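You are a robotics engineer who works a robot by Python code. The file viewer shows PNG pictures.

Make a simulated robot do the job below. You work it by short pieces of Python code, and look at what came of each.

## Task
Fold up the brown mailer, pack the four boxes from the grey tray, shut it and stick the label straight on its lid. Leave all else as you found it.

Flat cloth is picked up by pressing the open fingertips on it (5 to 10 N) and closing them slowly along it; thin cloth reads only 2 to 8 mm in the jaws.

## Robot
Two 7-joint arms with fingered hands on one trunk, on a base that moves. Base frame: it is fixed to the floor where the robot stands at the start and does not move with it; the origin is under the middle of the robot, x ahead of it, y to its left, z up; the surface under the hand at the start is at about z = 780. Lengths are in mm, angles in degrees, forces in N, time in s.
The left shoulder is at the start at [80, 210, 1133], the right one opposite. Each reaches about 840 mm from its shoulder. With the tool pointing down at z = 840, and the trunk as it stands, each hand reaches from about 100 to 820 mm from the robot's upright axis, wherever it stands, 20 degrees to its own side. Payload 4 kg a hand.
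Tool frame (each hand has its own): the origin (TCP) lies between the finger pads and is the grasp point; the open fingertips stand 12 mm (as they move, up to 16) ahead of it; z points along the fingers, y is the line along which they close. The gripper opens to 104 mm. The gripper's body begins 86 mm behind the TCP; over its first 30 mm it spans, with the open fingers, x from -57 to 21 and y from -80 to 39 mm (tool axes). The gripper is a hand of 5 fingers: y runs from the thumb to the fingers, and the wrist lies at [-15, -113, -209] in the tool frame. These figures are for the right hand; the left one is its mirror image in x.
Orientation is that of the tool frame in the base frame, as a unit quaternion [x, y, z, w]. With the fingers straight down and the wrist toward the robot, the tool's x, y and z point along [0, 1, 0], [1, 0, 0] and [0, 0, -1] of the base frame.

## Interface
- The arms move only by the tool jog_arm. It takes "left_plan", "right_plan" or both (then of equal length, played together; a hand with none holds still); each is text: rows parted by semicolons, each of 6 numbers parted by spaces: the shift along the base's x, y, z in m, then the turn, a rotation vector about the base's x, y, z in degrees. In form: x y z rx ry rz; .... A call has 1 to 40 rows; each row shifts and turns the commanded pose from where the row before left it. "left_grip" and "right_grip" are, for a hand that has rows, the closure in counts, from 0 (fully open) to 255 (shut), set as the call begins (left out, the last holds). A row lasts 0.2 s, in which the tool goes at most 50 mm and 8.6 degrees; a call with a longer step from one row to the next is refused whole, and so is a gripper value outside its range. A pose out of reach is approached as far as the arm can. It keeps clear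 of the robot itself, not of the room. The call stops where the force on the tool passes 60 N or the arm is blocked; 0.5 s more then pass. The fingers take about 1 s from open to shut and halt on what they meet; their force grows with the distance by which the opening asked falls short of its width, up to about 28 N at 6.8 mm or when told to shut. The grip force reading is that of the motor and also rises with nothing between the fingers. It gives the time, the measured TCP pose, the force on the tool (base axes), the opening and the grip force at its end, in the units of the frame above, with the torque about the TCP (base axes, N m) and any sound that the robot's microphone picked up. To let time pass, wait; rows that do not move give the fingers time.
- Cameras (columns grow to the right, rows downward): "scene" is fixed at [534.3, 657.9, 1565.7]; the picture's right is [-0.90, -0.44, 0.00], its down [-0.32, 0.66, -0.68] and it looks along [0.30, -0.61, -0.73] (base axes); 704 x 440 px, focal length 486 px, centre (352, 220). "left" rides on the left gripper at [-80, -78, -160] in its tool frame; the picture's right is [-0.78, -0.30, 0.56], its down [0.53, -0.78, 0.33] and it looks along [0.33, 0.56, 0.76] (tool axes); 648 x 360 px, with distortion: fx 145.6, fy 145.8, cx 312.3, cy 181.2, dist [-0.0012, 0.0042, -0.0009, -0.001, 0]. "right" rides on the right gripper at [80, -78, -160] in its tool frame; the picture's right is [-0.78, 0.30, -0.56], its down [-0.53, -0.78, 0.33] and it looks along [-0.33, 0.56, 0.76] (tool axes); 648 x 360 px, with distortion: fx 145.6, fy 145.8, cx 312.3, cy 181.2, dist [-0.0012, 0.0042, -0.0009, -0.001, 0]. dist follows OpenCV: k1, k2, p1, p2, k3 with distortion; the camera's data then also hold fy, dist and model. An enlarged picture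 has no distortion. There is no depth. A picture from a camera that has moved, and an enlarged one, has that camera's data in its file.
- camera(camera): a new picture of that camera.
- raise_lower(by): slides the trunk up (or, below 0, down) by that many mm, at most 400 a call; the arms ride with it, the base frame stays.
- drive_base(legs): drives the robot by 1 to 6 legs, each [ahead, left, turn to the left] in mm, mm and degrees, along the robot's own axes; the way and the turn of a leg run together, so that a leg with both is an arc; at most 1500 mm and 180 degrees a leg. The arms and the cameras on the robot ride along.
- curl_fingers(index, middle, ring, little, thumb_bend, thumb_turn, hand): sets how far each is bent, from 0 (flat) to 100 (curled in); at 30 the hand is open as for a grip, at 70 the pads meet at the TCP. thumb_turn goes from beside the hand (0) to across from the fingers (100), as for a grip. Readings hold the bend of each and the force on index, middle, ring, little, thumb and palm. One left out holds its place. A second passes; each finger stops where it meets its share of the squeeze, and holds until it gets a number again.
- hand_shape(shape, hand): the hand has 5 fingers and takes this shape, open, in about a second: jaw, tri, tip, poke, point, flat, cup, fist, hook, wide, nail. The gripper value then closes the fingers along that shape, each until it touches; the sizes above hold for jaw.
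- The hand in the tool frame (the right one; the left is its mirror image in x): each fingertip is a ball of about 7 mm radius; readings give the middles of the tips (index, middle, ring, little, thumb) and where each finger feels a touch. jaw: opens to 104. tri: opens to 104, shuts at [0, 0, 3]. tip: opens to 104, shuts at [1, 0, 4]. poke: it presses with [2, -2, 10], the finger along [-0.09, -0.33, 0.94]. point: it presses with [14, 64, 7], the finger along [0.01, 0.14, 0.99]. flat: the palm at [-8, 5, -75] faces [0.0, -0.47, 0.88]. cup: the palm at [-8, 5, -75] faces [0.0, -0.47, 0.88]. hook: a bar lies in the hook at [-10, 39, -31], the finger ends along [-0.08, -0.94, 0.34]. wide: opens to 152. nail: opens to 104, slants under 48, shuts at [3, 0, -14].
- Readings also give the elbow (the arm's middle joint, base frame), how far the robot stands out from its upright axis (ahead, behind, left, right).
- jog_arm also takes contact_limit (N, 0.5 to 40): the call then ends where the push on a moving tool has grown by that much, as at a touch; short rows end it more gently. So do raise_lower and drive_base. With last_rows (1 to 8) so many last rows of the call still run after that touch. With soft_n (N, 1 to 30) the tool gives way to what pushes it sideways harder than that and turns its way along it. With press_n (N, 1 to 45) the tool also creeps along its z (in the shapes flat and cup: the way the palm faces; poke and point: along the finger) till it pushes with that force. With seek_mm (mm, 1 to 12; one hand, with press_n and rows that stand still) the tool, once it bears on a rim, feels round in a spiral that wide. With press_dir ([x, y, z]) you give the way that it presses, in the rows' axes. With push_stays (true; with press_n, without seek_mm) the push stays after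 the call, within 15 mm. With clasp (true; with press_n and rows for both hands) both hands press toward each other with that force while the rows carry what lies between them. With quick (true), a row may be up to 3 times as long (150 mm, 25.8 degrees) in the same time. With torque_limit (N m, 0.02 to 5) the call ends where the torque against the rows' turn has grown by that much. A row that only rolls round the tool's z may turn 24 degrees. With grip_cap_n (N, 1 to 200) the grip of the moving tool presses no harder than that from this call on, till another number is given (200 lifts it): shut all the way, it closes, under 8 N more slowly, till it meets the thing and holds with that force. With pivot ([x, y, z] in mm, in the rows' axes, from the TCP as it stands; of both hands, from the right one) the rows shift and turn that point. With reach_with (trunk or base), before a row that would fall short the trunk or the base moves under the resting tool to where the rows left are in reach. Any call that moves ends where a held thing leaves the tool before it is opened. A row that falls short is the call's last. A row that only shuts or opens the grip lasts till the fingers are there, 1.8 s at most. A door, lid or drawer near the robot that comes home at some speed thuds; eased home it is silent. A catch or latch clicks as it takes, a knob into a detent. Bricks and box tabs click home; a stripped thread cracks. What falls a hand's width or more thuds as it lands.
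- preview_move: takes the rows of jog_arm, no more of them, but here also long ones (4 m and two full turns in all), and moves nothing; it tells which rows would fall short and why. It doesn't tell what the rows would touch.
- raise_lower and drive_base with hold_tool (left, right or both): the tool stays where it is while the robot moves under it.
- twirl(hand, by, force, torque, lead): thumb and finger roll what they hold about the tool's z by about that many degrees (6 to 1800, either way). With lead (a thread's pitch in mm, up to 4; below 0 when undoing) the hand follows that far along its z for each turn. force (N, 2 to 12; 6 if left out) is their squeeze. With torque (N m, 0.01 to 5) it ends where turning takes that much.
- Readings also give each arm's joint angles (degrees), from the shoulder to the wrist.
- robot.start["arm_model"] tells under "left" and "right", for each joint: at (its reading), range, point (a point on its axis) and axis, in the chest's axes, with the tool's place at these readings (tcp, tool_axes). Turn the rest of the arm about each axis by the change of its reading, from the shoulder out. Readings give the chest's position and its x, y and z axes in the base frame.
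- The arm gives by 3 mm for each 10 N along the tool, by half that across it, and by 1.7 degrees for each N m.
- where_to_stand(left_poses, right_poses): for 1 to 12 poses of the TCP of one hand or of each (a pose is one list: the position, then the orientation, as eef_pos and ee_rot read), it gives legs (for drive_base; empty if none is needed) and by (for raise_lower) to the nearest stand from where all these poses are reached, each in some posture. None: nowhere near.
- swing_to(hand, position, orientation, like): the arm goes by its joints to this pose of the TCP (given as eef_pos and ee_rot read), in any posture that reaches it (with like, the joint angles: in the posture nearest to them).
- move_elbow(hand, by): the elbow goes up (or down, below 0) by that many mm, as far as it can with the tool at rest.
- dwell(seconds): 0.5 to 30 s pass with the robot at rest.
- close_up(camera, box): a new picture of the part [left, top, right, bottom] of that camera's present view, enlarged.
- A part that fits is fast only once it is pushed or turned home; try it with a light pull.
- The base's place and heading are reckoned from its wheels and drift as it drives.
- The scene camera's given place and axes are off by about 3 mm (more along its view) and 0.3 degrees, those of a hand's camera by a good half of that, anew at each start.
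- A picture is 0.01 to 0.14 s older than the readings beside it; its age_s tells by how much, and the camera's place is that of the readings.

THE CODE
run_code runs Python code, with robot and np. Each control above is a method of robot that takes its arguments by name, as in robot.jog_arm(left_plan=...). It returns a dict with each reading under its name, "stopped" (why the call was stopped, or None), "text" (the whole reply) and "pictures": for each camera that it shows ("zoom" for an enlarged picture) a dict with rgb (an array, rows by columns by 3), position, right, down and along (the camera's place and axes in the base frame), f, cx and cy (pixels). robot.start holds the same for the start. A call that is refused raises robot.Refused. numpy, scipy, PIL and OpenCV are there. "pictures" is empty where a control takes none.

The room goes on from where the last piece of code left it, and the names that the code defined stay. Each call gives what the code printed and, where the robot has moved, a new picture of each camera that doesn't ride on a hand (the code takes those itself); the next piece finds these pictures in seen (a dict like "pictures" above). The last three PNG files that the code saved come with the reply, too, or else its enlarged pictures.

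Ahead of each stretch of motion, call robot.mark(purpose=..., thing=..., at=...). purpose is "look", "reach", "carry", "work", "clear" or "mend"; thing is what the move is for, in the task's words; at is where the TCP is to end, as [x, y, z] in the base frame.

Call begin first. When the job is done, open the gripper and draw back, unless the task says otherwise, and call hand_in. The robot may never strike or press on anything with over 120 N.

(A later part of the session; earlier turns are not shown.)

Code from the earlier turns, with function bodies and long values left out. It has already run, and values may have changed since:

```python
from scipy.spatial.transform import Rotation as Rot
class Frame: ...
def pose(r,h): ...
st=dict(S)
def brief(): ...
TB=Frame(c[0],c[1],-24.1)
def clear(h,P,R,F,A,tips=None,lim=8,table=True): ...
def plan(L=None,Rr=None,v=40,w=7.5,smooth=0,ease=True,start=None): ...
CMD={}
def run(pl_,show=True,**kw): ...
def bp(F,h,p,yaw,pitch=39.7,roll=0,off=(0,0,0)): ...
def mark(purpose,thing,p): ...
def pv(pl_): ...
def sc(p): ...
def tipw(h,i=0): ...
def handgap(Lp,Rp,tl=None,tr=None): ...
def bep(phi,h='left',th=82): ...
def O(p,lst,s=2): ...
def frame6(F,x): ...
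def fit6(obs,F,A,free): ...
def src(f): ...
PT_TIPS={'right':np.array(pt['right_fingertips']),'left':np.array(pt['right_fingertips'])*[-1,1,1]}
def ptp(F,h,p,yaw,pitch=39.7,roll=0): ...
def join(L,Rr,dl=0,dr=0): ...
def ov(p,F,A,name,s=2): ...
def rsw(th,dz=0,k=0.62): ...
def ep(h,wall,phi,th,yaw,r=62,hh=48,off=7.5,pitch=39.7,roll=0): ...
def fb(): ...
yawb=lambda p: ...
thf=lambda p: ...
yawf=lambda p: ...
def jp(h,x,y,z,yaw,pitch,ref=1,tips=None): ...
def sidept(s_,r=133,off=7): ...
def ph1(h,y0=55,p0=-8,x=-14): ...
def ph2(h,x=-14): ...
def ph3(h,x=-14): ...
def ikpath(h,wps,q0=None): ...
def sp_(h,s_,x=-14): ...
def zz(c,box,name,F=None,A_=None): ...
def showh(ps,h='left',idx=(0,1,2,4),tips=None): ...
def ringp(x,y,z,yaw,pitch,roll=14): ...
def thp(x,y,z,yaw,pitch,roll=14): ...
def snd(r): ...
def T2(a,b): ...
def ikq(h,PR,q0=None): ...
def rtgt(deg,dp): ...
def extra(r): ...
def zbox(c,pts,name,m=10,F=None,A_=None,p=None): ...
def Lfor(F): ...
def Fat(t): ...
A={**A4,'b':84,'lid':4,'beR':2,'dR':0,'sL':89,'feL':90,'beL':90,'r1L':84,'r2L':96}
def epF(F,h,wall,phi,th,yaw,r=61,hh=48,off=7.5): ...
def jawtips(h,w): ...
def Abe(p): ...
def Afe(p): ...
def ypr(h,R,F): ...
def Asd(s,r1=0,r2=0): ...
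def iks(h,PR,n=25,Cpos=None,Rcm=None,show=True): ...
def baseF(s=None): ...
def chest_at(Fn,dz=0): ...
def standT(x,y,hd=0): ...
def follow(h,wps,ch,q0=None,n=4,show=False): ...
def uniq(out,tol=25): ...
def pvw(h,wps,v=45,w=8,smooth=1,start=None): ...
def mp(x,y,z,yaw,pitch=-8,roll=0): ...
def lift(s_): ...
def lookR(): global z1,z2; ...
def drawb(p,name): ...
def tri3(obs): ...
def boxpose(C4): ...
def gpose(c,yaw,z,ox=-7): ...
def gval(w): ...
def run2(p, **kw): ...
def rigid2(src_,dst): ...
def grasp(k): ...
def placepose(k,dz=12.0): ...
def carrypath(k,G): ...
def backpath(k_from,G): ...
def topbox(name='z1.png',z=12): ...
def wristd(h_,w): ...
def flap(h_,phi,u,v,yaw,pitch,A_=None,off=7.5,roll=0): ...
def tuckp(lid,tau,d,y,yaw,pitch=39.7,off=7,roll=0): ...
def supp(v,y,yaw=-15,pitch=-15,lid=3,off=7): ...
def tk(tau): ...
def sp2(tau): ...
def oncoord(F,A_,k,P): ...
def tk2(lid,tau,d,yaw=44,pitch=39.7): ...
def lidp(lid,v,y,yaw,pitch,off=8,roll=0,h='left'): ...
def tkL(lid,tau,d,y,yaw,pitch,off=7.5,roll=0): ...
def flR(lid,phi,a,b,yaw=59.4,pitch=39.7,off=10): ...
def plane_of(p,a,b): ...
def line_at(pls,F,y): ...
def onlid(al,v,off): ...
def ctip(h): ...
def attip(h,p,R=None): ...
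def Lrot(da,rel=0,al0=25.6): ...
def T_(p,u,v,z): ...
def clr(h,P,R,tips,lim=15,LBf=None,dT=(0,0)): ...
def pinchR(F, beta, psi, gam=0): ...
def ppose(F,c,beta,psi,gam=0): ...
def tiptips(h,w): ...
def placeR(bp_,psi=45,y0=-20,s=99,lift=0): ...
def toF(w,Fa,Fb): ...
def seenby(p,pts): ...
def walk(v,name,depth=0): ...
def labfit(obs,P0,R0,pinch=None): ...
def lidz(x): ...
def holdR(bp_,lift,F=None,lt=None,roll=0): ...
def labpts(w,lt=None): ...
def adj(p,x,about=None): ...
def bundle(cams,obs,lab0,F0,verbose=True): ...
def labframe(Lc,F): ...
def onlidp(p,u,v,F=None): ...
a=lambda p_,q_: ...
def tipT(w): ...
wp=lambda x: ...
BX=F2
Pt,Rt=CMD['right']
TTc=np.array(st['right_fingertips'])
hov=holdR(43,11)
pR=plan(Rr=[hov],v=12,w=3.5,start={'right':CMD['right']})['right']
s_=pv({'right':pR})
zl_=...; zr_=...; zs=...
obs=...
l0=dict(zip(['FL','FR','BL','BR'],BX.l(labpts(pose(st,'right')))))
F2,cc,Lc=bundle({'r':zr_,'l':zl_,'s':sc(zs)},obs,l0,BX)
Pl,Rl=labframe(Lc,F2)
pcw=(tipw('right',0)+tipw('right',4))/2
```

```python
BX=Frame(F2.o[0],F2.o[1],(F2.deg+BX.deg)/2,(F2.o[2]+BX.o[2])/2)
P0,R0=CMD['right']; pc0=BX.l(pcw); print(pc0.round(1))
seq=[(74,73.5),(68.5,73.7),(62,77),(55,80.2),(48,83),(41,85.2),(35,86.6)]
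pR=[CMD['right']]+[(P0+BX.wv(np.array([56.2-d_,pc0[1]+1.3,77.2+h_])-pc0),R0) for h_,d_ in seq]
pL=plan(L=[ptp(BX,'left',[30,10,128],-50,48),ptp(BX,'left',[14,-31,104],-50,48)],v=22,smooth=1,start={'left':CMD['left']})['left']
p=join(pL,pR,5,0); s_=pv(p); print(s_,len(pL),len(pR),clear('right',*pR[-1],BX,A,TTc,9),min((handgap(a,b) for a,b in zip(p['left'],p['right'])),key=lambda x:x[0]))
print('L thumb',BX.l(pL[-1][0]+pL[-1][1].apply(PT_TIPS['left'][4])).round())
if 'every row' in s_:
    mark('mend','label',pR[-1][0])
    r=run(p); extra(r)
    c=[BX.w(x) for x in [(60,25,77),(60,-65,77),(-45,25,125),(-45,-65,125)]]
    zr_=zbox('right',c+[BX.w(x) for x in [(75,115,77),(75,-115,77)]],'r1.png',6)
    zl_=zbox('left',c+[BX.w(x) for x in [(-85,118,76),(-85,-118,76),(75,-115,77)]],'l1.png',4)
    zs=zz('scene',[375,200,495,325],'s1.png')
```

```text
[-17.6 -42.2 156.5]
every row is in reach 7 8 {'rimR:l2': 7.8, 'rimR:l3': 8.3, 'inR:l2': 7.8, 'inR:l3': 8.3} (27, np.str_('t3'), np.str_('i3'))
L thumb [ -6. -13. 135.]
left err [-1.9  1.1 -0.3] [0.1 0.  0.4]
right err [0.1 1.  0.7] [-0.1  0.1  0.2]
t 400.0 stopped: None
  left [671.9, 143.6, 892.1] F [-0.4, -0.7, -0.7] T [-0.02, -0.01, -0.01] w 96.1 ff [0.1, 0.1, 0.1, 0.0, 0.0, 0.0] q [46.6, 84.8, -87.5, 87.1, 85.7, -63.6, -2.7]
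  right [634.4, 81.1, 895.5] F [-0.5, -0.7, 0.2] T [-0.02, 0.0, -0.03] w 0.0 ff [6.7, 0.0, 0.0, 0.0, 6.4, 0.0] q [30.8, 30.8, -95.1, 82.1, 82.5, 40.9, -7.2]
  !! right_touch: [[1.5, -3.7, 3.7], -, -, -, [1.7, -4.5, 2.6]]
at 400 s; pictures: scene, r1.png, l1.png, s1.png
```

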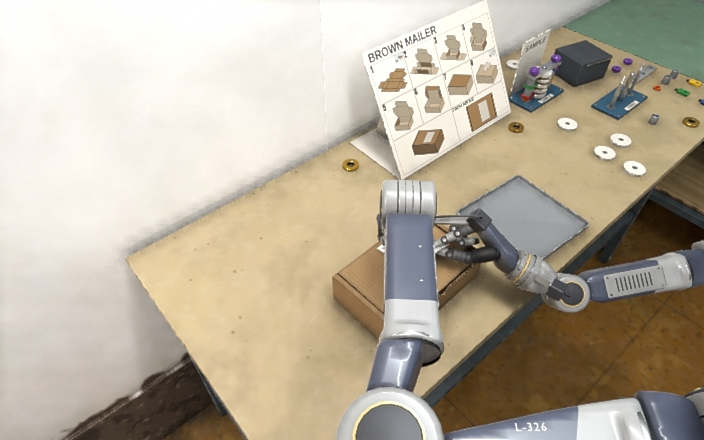

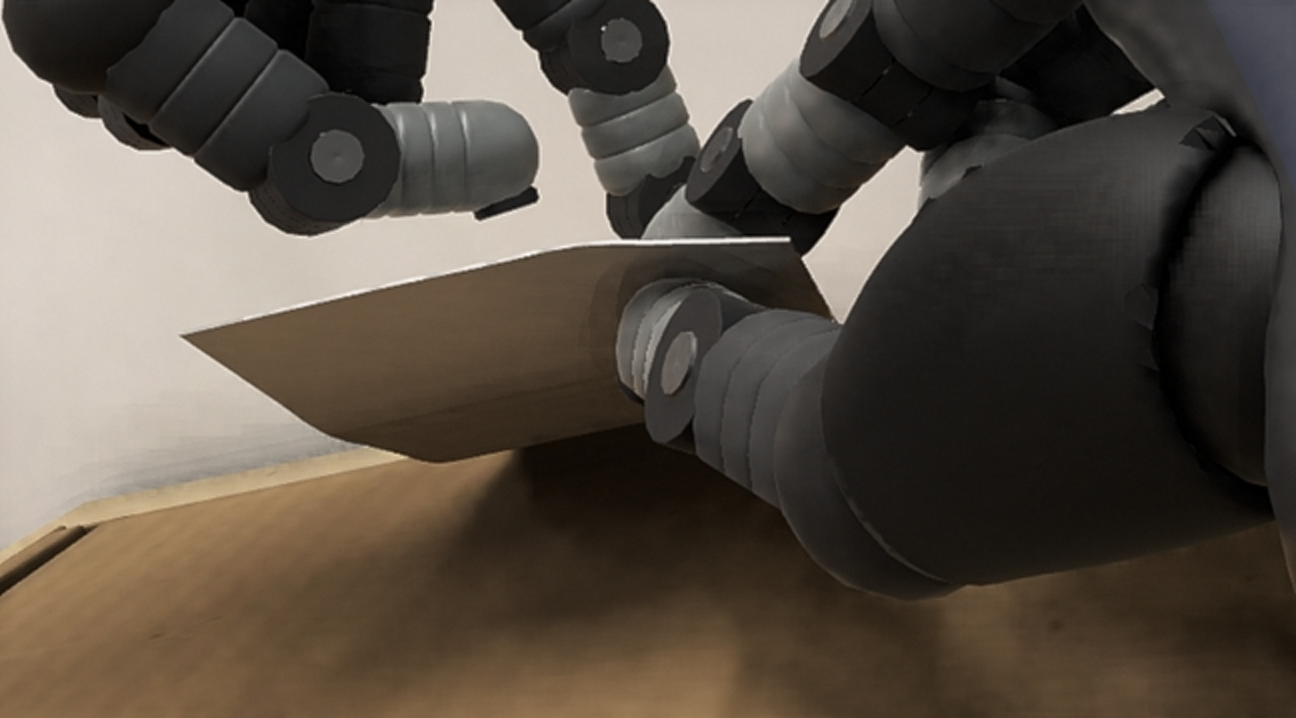

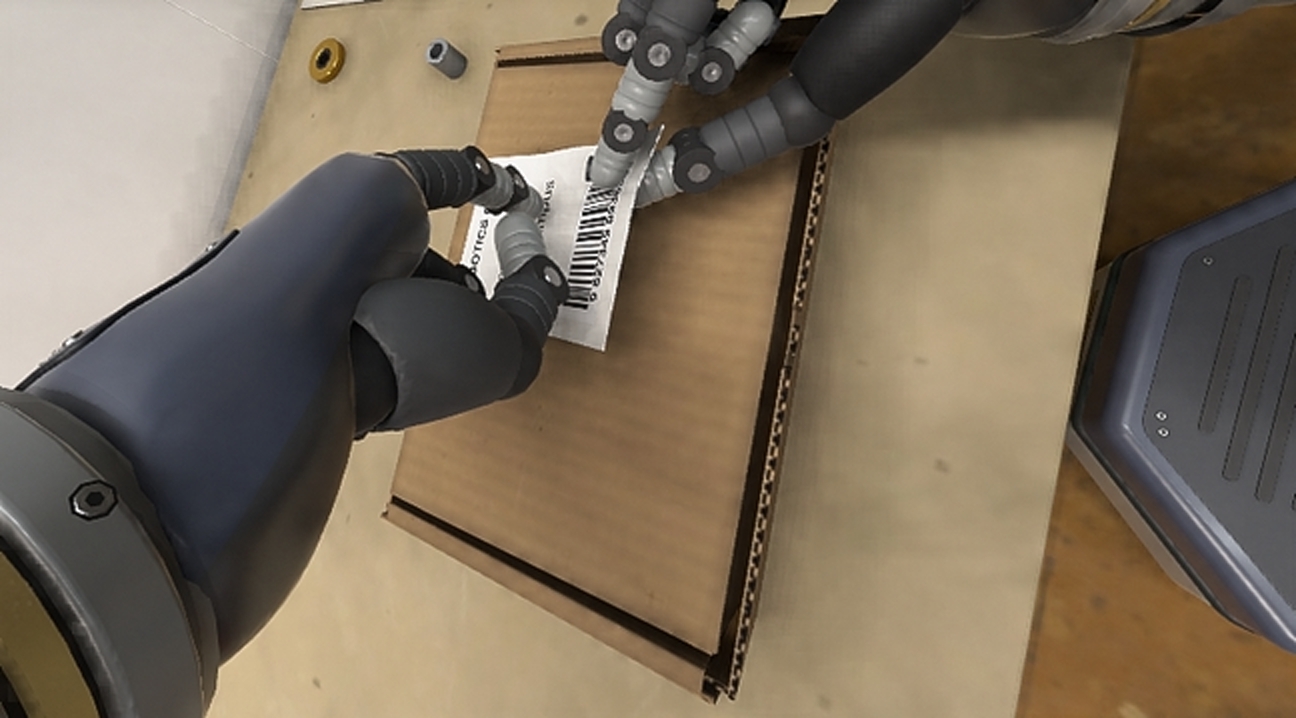

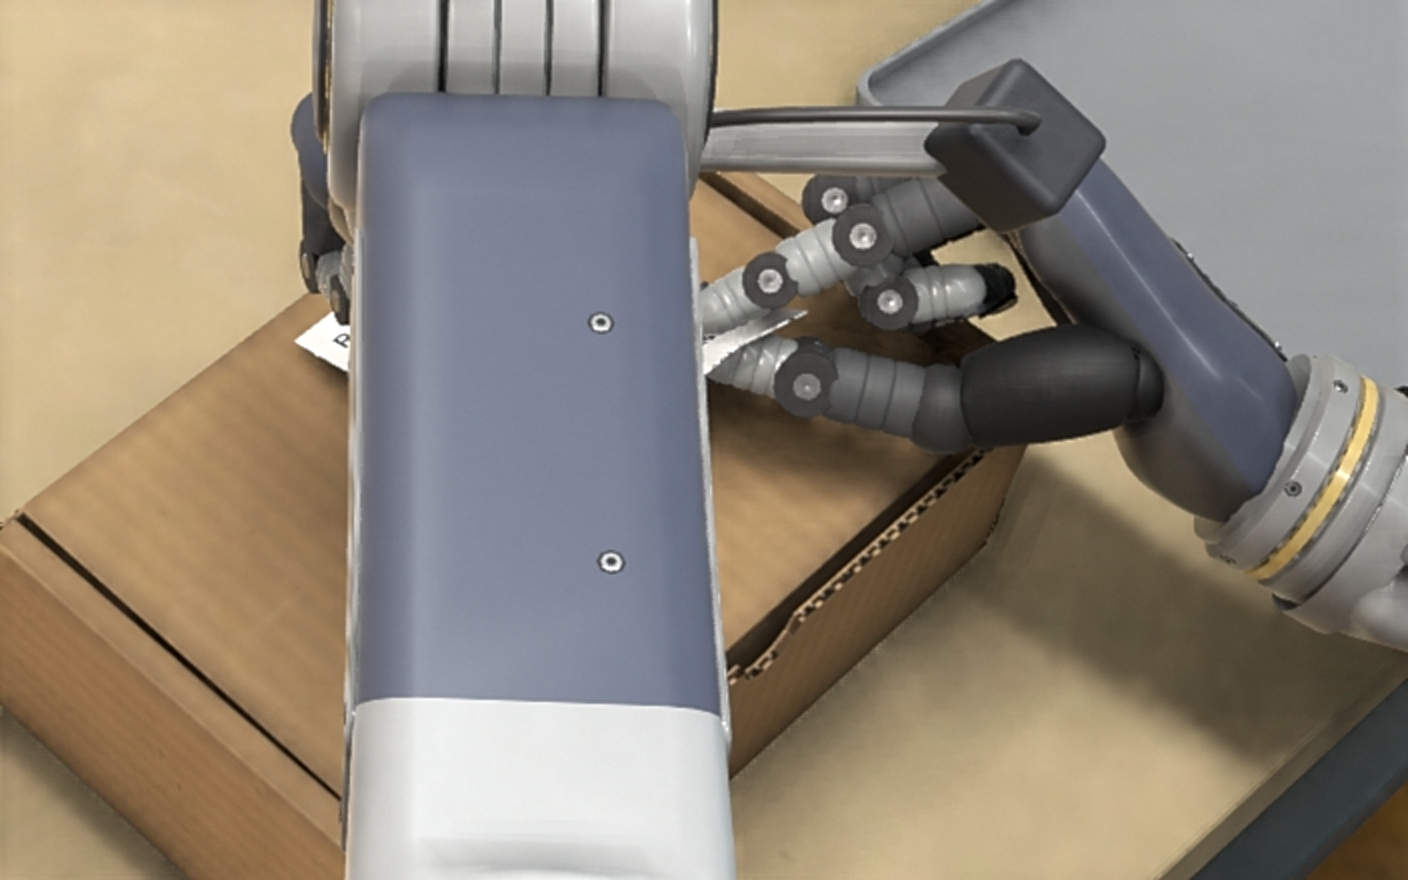

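```python
zsa=adj(sc(zs),np.array([0.8,3.2,2.1,0.1,-0.1,0.1]),BX.o)
print('BL scene',onlidp(zsa,296,343),'lid BL',onlidp(zsa,25,512))
print('tail',onlidp(zl_,476,203),onlidp(zl_,463,262),'right edge',onlidp(zl_,497,158),'lid',onlidp(zl_,496,67),onlidp(zl_,392,495),onlidp(zl_,718,657))
for nm,t_ in [('FL',[(zr_,180,335),(zl_,603,350)]),('FR',[(zr_,789,239),(zl_,662,125)])]:
    P,e=tri3(t_); print(nm,BX.l(P).round(1),e)
```

```text
BL scene [64.6 17.9 77.4] lid BL [ 73.1 108.7  77.7]
tail [ 63.3 -35.2  77.4] [62.6 -5.5 77.3] right edge [ 57.1 -58.8  77.2] lid [  71.3 -107.6   77.6] [ 71.2 108.1  77.6] [-78.7 108.4  72.7]
FL [-40.2  18.3 125.5] [0.4, 0.4]
FR [-42.9 -56.4 121.5] [0.3, 0.3]
at 400 s; pictures: none, as the robot has not moved
```

```python
P0,R0=CMD['right']
pR=[CMD['right']]+[(P0+BX.wv([d,0,0]),R0) for d in (-3.5,-7)]
pL=[CMD['left'],ptp(BX,'left',[11,-33,101],-50,48),ptp(BX,'left',[8,-35,97],-50,48)]
r=run({'left':pL,'right':pR}); extra(r)
c=[BX.w(x) for x in [(60,25,77),(60,-65,77),(-45,25,125),(-45,-65,125)]]
zr_=zbox('right',c+[BX.w(x) for x in [(75,115,77),(75,-115,77)]],'r1.png',6)
zl_=zbox('left',c+[BX.w(x) for x in [(-85,60,76),(-85,-118,76),(75,-115,77)]],'l1.png',4)
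zs=zz('scene',[375,200,495,325],'s1.png')
```

```text
left err [-1.7  0.7 -1.4] [0.1 0.  0.4]
right err [1.5 2.  0.2] [-0.   0.3  0.1]
t 400.8 stopped: None
  left [665.0, 141.6, 884.0] F [-0.7, 0.6, -0.5] T [-0.03, -0.01, 0.02] w 96.1 ff [0.0, 0.0, 0.1, 0.0, 0.0, 0.1] q [46.7, 83.9, -88.3, 88.3, 84.3, -62.8, -1.5]
  right [629.3, 84.7, 895.0] F [0.2, -0.1, 0.1] T [0.01, -0.03, 0.0] w 0.0 ff [6.7, 0.1, 0.0, 0.0, 6.3, 0.0] q [32.6, 29.9, -96.6, 83.3, 82.0, 40.9, -7.8]
  !! right_touch: [[3.7, -3.0, 2.8], -, -, -, [2.6, -4.3, 2.3]]
at 401 s; pictures: scene, r1.png, l1.png, s1.png
```

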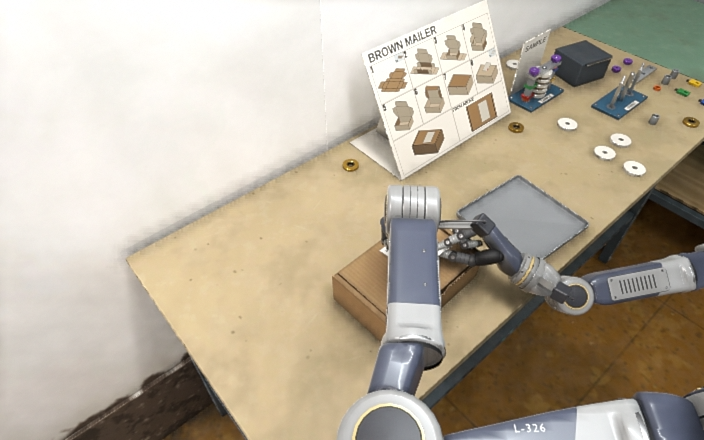

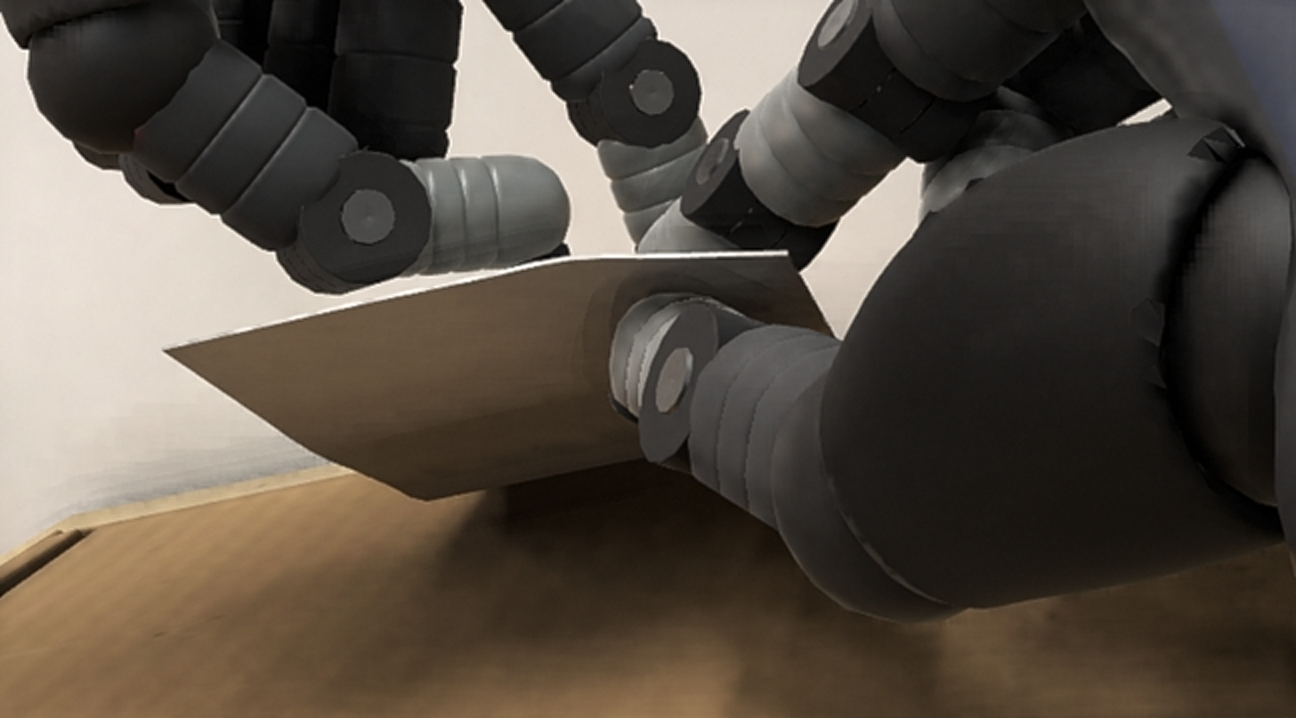

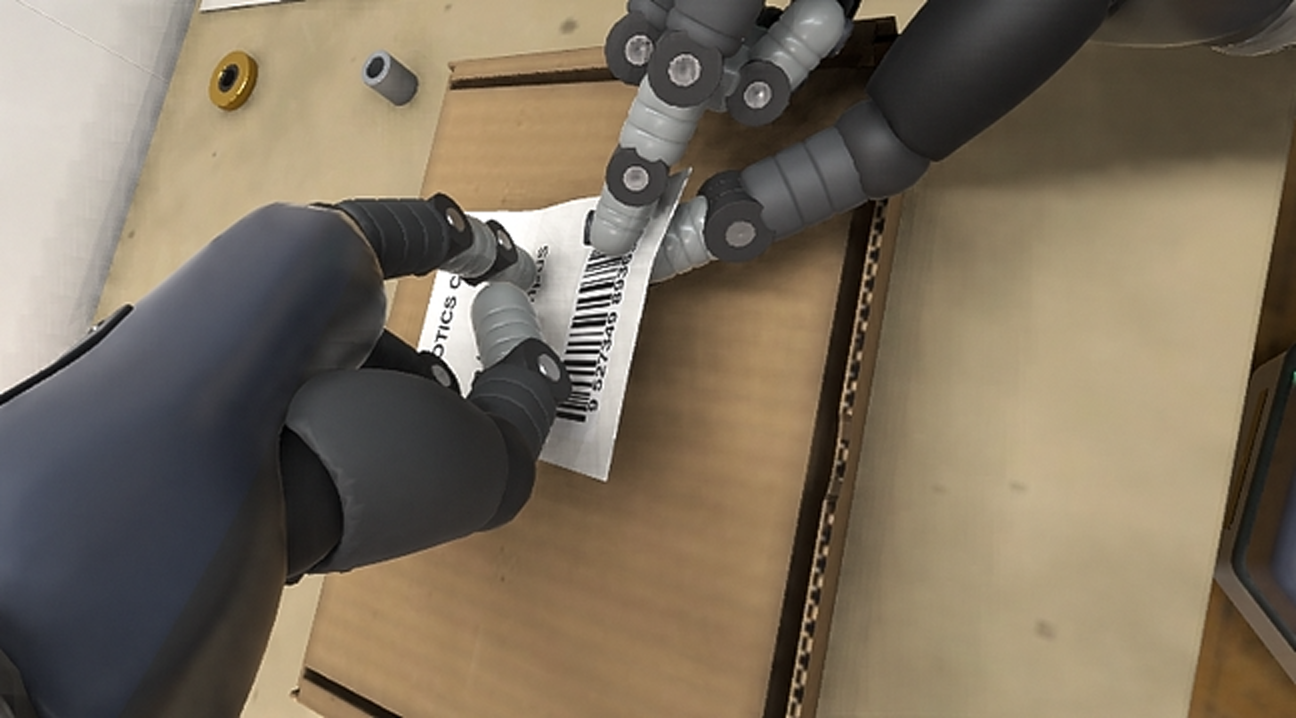

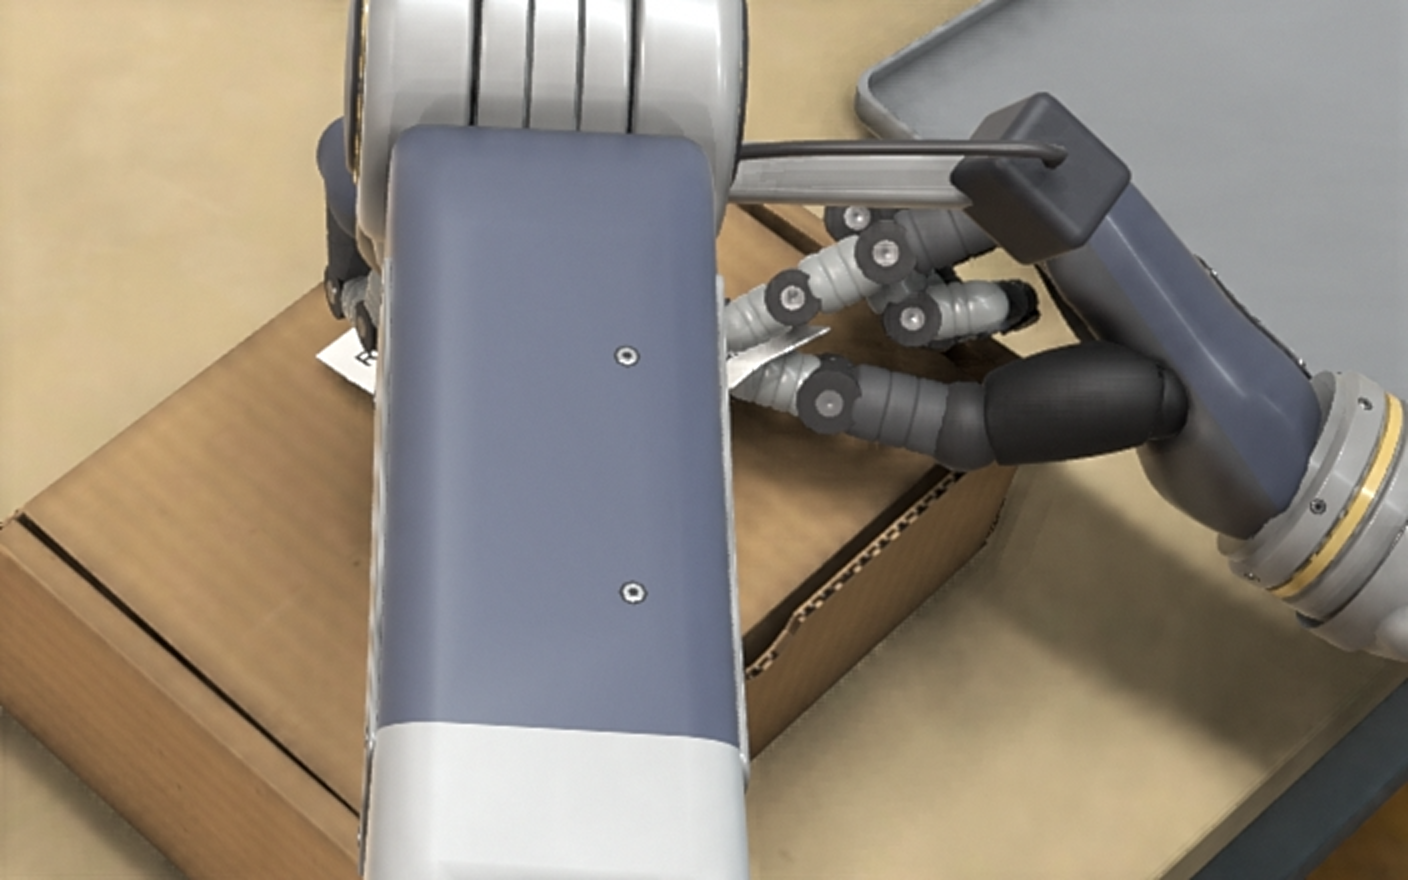

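```python
brief()
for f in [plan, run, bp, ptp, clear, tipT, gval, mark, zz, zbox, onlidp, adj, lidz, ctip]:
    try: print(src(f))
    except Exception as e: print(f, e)
```

```text
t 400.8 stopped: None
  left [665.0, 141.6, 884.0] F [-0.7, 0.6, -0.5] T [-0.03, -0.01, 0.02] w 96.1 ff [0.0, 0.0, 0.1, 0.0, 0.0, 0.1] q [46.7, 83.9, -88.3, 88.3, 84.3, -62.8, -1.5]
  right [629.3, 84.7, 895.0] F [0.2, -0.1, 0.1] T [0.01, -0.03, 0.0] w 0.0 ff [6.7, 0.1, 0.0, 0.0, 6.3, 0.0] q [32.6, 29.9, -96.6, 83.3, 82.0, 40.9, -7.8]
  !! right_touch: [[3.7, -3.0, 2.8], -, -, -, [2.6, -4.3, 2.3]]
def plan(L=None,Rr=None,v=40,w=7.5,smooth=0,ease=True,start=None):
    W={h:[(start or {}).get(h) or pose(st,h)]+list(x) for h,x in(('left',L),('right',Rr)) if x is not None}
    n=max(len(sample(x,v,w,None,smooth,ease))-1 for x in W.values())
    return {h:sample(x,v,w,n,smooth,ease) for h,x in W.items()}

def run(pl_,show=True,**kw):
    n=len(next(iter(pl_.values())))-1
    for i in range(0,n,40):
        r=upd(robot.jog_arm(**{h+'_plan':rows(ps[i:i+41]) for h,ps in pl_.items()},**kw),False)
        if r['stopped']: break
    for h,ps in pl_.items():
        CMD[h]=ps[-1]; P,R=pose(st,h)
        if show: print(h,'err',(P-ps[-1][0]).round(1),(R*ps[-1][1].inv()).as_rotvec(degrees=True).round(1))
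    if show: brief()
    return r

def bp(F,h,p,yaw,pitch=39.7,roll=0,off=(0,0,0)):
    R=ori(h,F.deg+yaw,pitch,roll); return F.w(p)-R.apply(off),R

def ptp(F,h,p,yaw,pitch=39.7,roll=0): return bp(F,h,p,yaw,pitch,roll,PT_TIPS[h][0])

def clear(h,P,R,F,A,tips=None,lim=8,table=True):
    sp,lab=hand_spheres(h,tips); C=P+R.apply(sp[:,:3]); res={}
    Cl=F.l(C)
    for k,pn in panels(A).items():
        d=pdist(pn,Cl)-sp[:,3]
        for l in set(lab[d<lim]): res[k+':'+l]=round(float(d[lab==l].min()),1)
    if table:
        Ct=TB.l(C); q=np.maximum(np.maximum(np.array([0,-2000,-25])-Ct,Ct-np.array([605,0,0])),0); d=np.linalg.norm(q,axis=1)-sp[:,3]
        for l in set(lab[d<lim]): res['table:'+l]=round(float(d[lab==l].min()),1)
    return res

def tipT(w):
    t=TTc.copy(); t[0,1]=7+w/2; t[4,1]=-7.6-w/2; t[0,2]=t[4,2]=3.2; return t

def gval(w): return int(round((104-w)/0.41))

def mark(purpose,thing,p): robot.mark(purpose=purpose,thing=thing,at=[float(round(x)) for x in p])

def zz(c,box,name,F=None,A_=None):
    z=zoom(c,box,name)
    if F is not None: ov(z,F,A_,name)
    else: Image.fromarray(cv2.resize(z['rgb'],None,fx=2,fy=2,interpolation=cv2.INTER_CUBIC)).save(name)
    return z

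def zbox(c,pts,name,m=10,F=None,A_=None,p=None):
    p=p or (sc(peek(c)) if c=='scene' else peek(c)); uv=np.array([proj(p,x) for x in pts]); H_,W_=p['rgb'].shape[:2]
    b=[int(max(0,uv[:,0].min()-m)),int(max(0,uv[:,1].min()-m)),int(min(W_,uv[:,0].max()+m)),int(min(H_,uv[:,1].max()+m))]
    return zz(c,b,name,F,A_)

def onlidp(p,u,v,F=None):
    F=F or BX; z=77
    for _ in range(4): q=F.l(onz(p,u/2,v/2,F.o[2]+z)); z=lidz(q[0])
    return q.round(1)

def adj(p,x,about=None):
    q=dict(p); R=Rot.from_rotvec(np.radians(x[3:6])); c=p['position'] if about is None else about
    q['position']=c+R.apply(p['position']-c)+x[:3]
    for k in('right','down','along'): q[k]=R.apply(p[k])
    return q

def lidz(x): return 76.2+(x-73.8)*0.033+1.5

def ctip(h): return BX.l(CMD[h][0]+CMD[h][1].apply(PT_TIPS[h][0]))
at 401 s; pictures: none, as the robot has not moved
```

```python
pts=[BX.w(np.array(p)) for p in [(-90,-125,76),(-90,125,76),(80,-125,78),(80,125,78),(-37,-41,130)]]
zs=zbox('scene',pts,'s.png',m=6)
pts2=[BX.w(np.array(p)) for p in [(-60,-62,76),(-60,22,76),(70,-62,78),(70,22,78),(-50,-58,125),(-50,20,125)]]
zl_=zbox('left',pts2,'l.png',m=10)
zr_=zbox('right',pts2,'r.png',m=10)
print(zs['rgb'].shape,zl_['rgb'].shape,zr_['rgb'].shape)
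print(ctip('left'), BX.l(pose(st,'right')[0]), ypr('right',pose(st,'right')[1],BX), ypr('left',pose(st,'left')[1],BX))
```

```text
(440, 704, 3) (359, 648, 3) (359, 648, 3)
[  8. -35.  97.] [-35.66434726 -44.64085034 115.45454148] [  9.90181298 -24.96182276  49.95842349] [-4.96269450e+01  4.80684493e+01 -1.23367269e-02]
at 401 s; pictures: s.png, l.png, r.png
```

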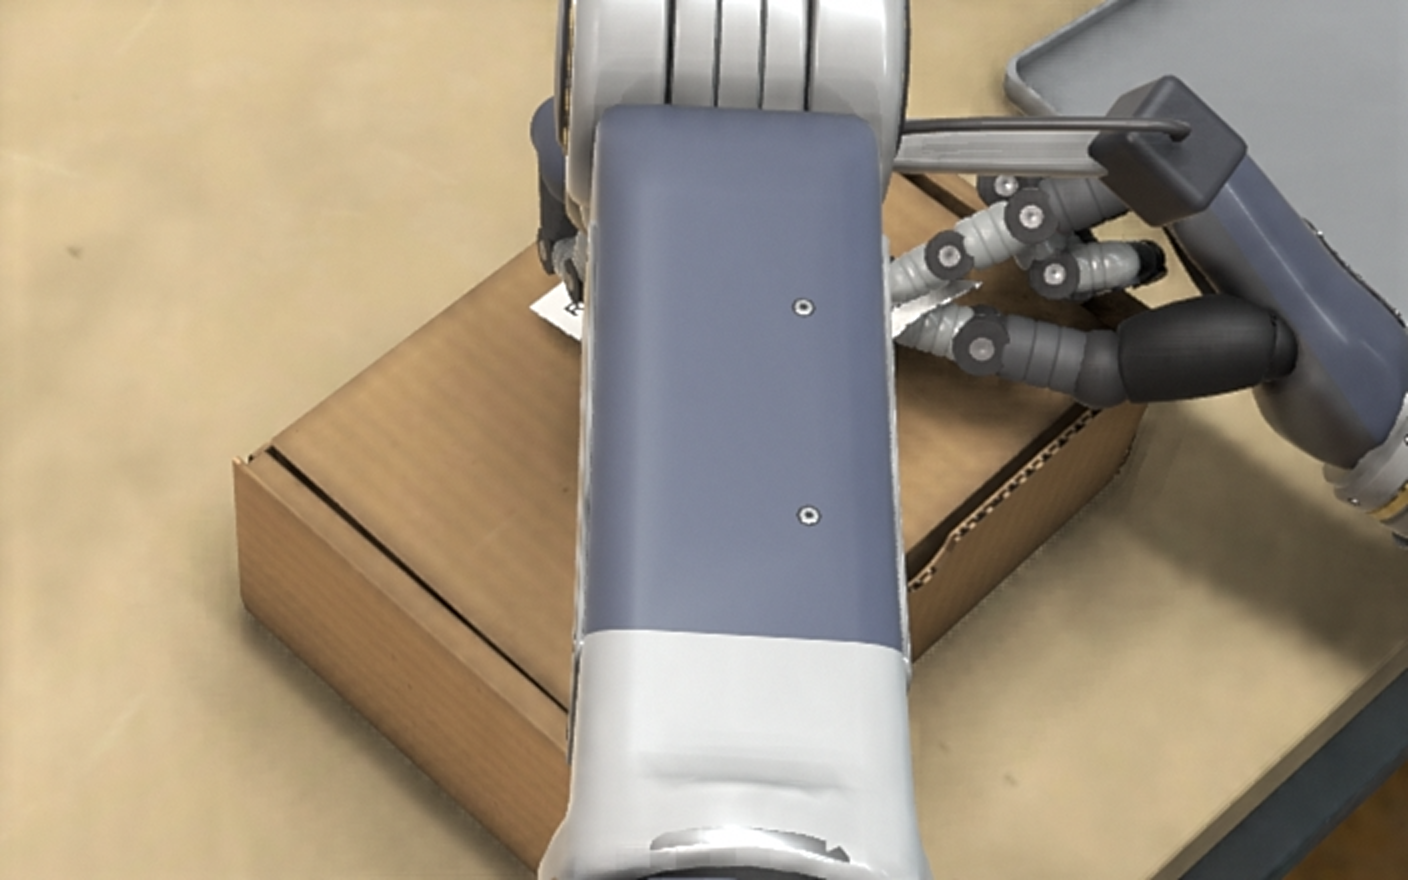

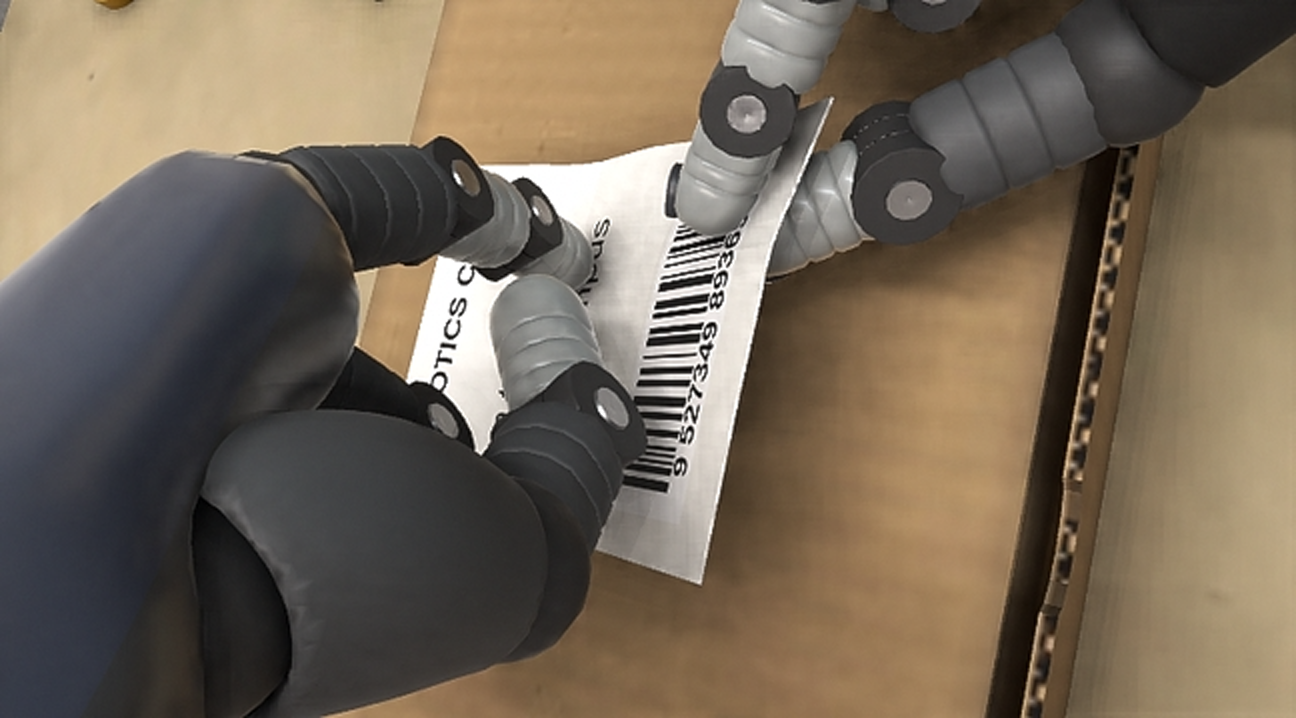

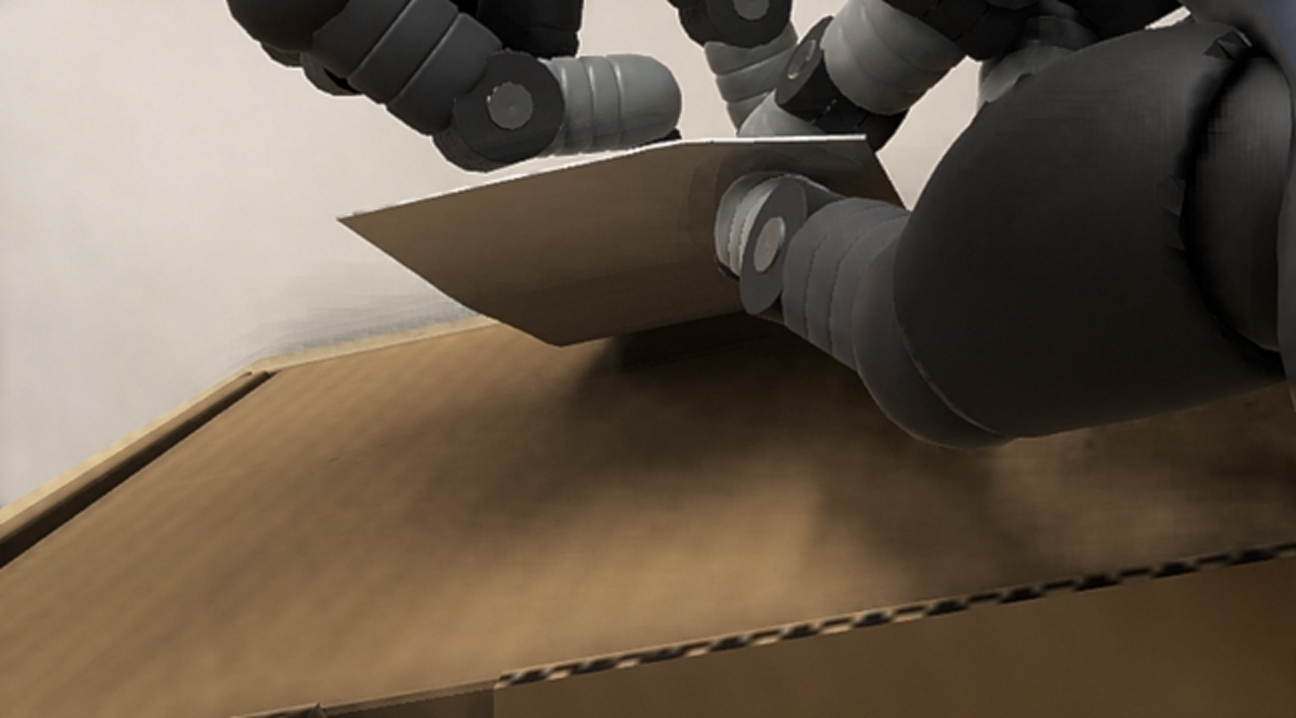

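```python
ps=adj(sc(zs),np.array([0.8,3.2,2.1,0.1,-0.1,0.1]),BX.o)
print('scene BL',onlidp(ps,530,308), 'left edge',onlidp(ps,580,341),'back edge',onlidp(ps,562,282))
print('scene lid BL',onlidp(ps,270,450),'lid back edge',onlidp(ps,535,246))
print('left cam right edge',onlidp(zl_,482,164),onlidp(zl_,592,162),' back edge',onlidp(zl_,440,256),onlidp(zl_,408,376))
print('left cam lid back edge',onlidp(zl_,444,2),onlidp(zl_,413,140),onlidp(zl_,362,350))
print('left cam lid front edge',onlidp(zl_,1088,160),onlidp(zl_,988,716))
print(tri3([(ps,530/2,308/2),(zr_,562/2,346/2)]) if False else '')
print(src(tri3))
```

```text
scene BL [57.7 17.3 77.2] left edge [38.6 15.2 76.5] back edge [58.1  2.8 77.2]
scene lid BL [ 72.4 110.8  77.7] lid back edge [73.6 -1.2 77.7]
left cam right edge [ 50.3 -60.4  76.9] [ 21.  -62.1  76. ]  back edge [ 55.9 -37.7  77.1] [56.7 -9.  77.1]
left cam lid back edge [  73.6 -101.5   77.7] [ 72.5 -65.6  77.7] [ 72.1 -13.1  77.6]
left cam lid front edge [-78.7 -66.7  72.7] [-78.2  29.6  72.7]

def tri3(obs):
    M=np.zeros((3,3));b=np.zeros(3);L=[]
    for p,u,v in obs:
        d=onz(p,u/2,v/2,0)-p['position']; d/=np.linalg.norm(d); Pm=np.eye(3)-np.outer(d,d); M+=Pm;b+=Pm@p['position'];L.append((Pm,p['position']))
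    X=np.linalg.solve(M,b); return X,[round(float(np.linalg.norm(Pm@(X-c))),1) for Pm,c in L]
at 401 s; pictures: none, as the robot has not moved
```

```python
z1=zbox('left',[BX.w(np.array(p)) for p in [(45,-66,77),(45,5,77),(78,-66,78),(78,5,78),(15,-66,78)]],'l.png',m=3)
z2=zbox('scene',[BX.w(np.array(p)) for p in [(30,-5,77),(30,25,77),(78,-5,78),(78,25,78)]],'s.png',m=3)
z3=zbox('right',[BX.w(np.array(p)) for p in [(58,20,77),(58,-60,77),(20,-60,78),(20,20,78),(-30,20,110)]],'r.png',m=3)
print(BX.l(z1['position']),BX.l(z3['position']))
```

```text
[-116.08588486    9.84204872  275.05454148] [-223.41679636  -83.69770452  146.15454148]
at 401 s; pictures: l.png, s.png, r.png
```

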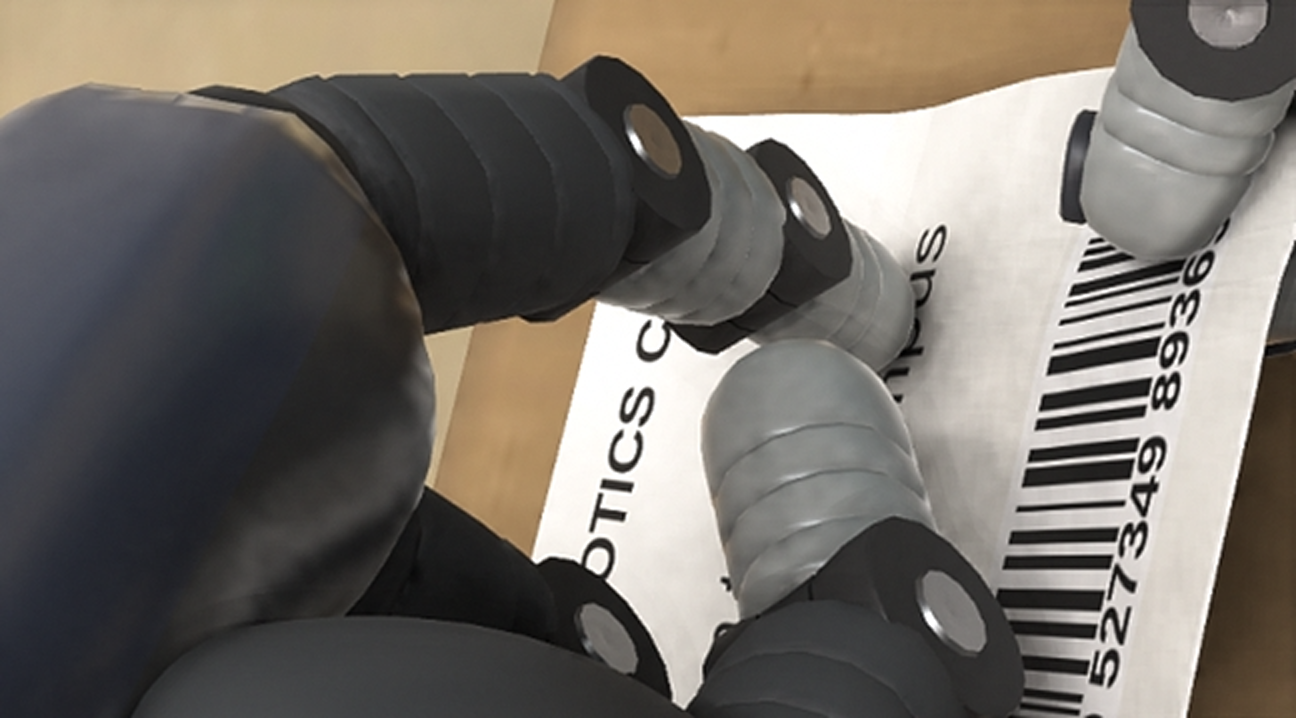

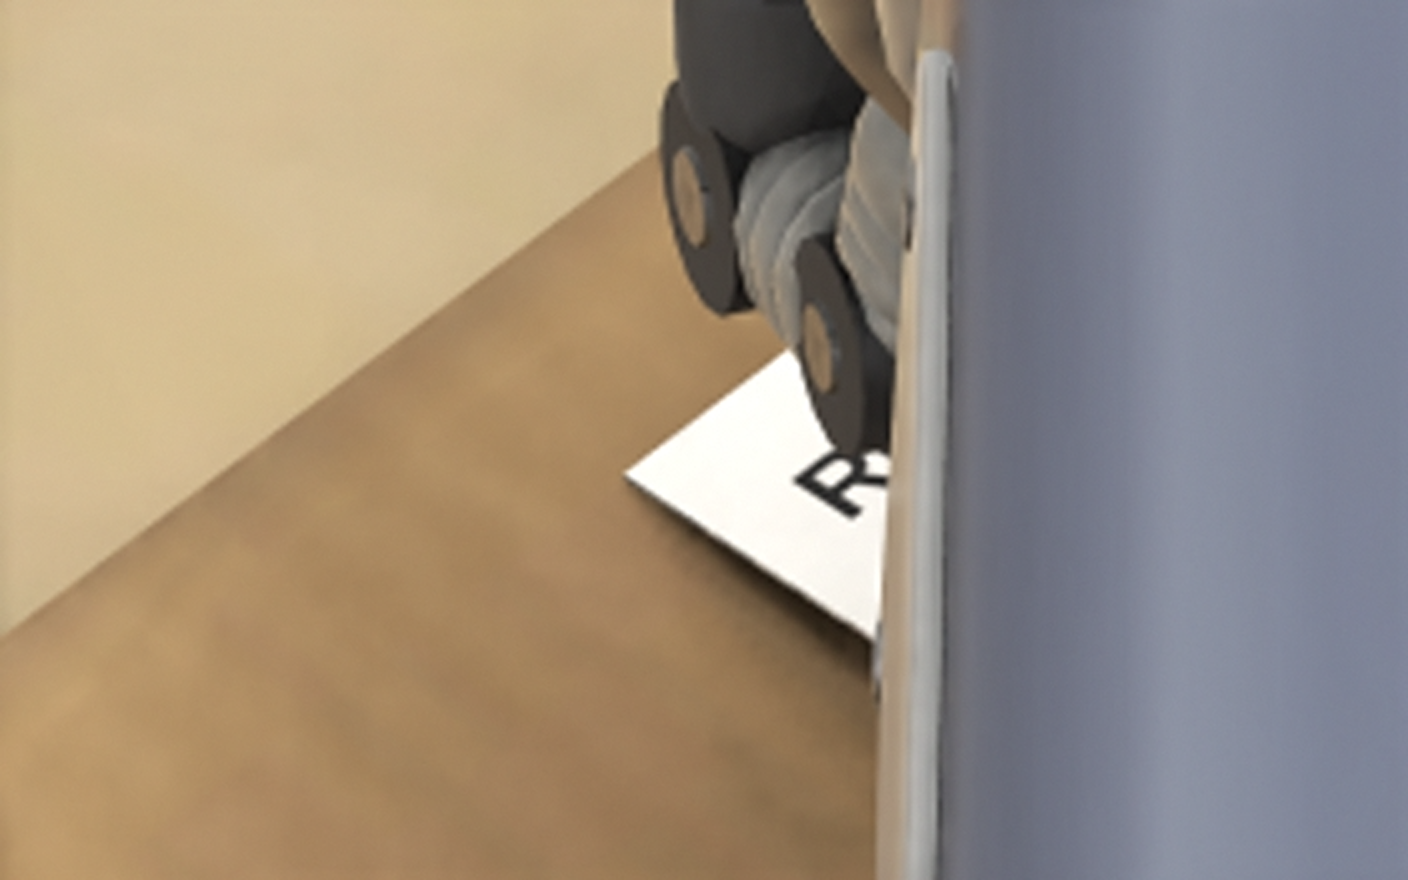

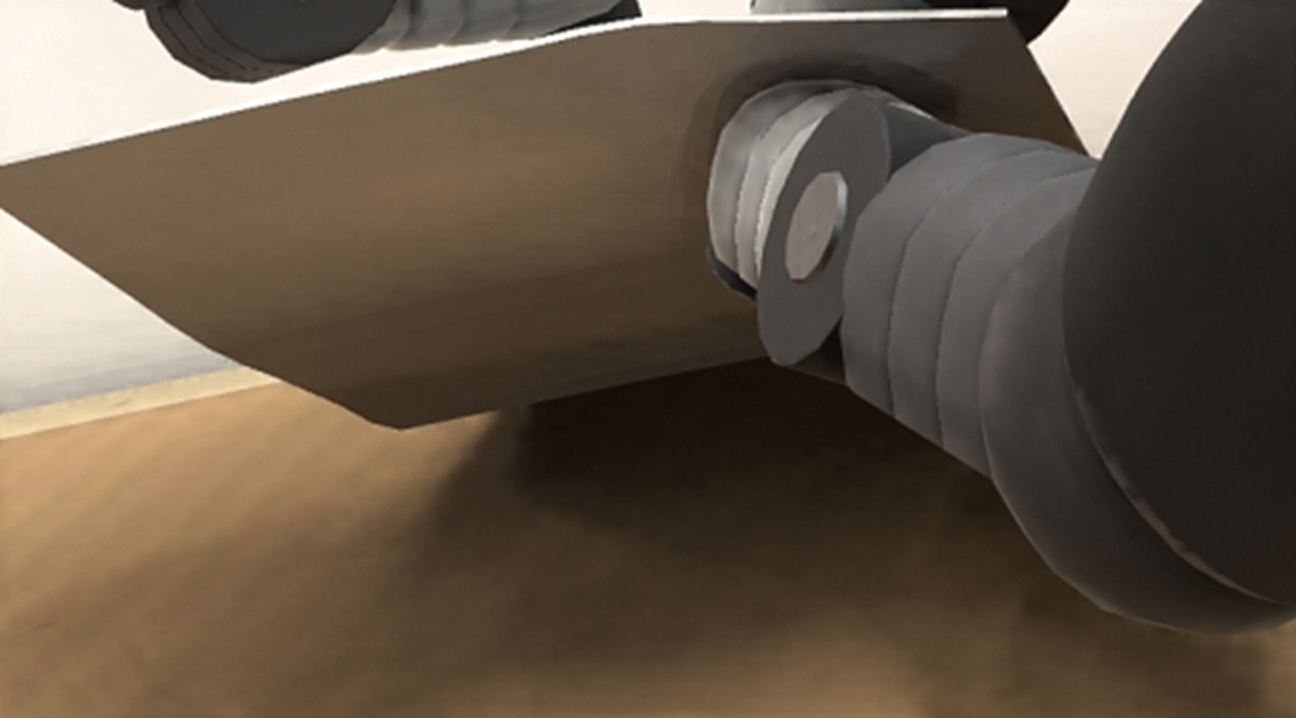

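```python
a,b=onlidp(z1,599,300),onlidp(z1,533,556); print('label back',a,b,np.degrees(np.arctan2(b[0]-a[0],b[1]-a[1])))
a,b=onlidp(z1,555,2),onlidp(z1,428,485); print('lid back',a,b,np.degrees(np.arctan2(b[0]-a[0],b[1]-a[1])))
p2=adj(sc(z2),np.array([0.8,3.2,2.1,0.1,-0.1,0.1]),BX.o)
a,b=onlidp(p2,788,350),onlidp(p2,624,472); print('label back s',a,b,np.degrees(np.arctan2(b[0]-a[0],b[1]-a[1])))
a,b=onlidp(p2,658,148),onlidp(p2,2,638); print('lid back s',a,b,np.degrees(np.arctan2(b[0]-a[0],b[1]-a[1])))
a,b=onlidp(z3,757,357),onlidp(z3,402,429); print('label back r',a,b,np.degrees(np.arctan2(b[0]-a[0],b[1]-a[1])))
a,b=onlidp(z3,275,383),onlidp(z3,2,438); print('lid back r',a,b)
for nm,o in dict(FL=[(zl_,702,583),(zr_,338,218)],FR=[(zl_,833,97),(zr_,865,136)]).items():
    P,e=tri3(o); print(nm,BX.l(P).round(1),e)
P,e=tri3([(p2,624,472),(z3,402,429)]); print('BL',BX.l(P).round(1),e)
```

```text
label back [ 56.1 -37.8  77.1] [56.6 -7.9 77.1] 0.9580341086759656
lid back [ 73.2 -73.3  77.7] [ 74.2 -13.9  77.7] 0.9644843022265389
label back s [57.7  2.6 77.2] [57.9 17.1 77.2] 0.7902365024291707
lid back s [74.6 -3.  77.7] [74.8 54.6 77.7] 0.19894287936062913
label back r [49.1 -8.6 76.9] [49.1 30.  76.9] 0.0
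lid back r [77.2 55.4 77.8] [77.8 90.  77.8]
FL [-46.9  17.3 124.4] [0.3, 0.3]
FR [-50.3 -57.3 120.7] [0.2, 0.2]
BL [51.2 25.8 80.9] [6.2, 6.2]
at 401 s; pictures: none, as the robot has not moved
```

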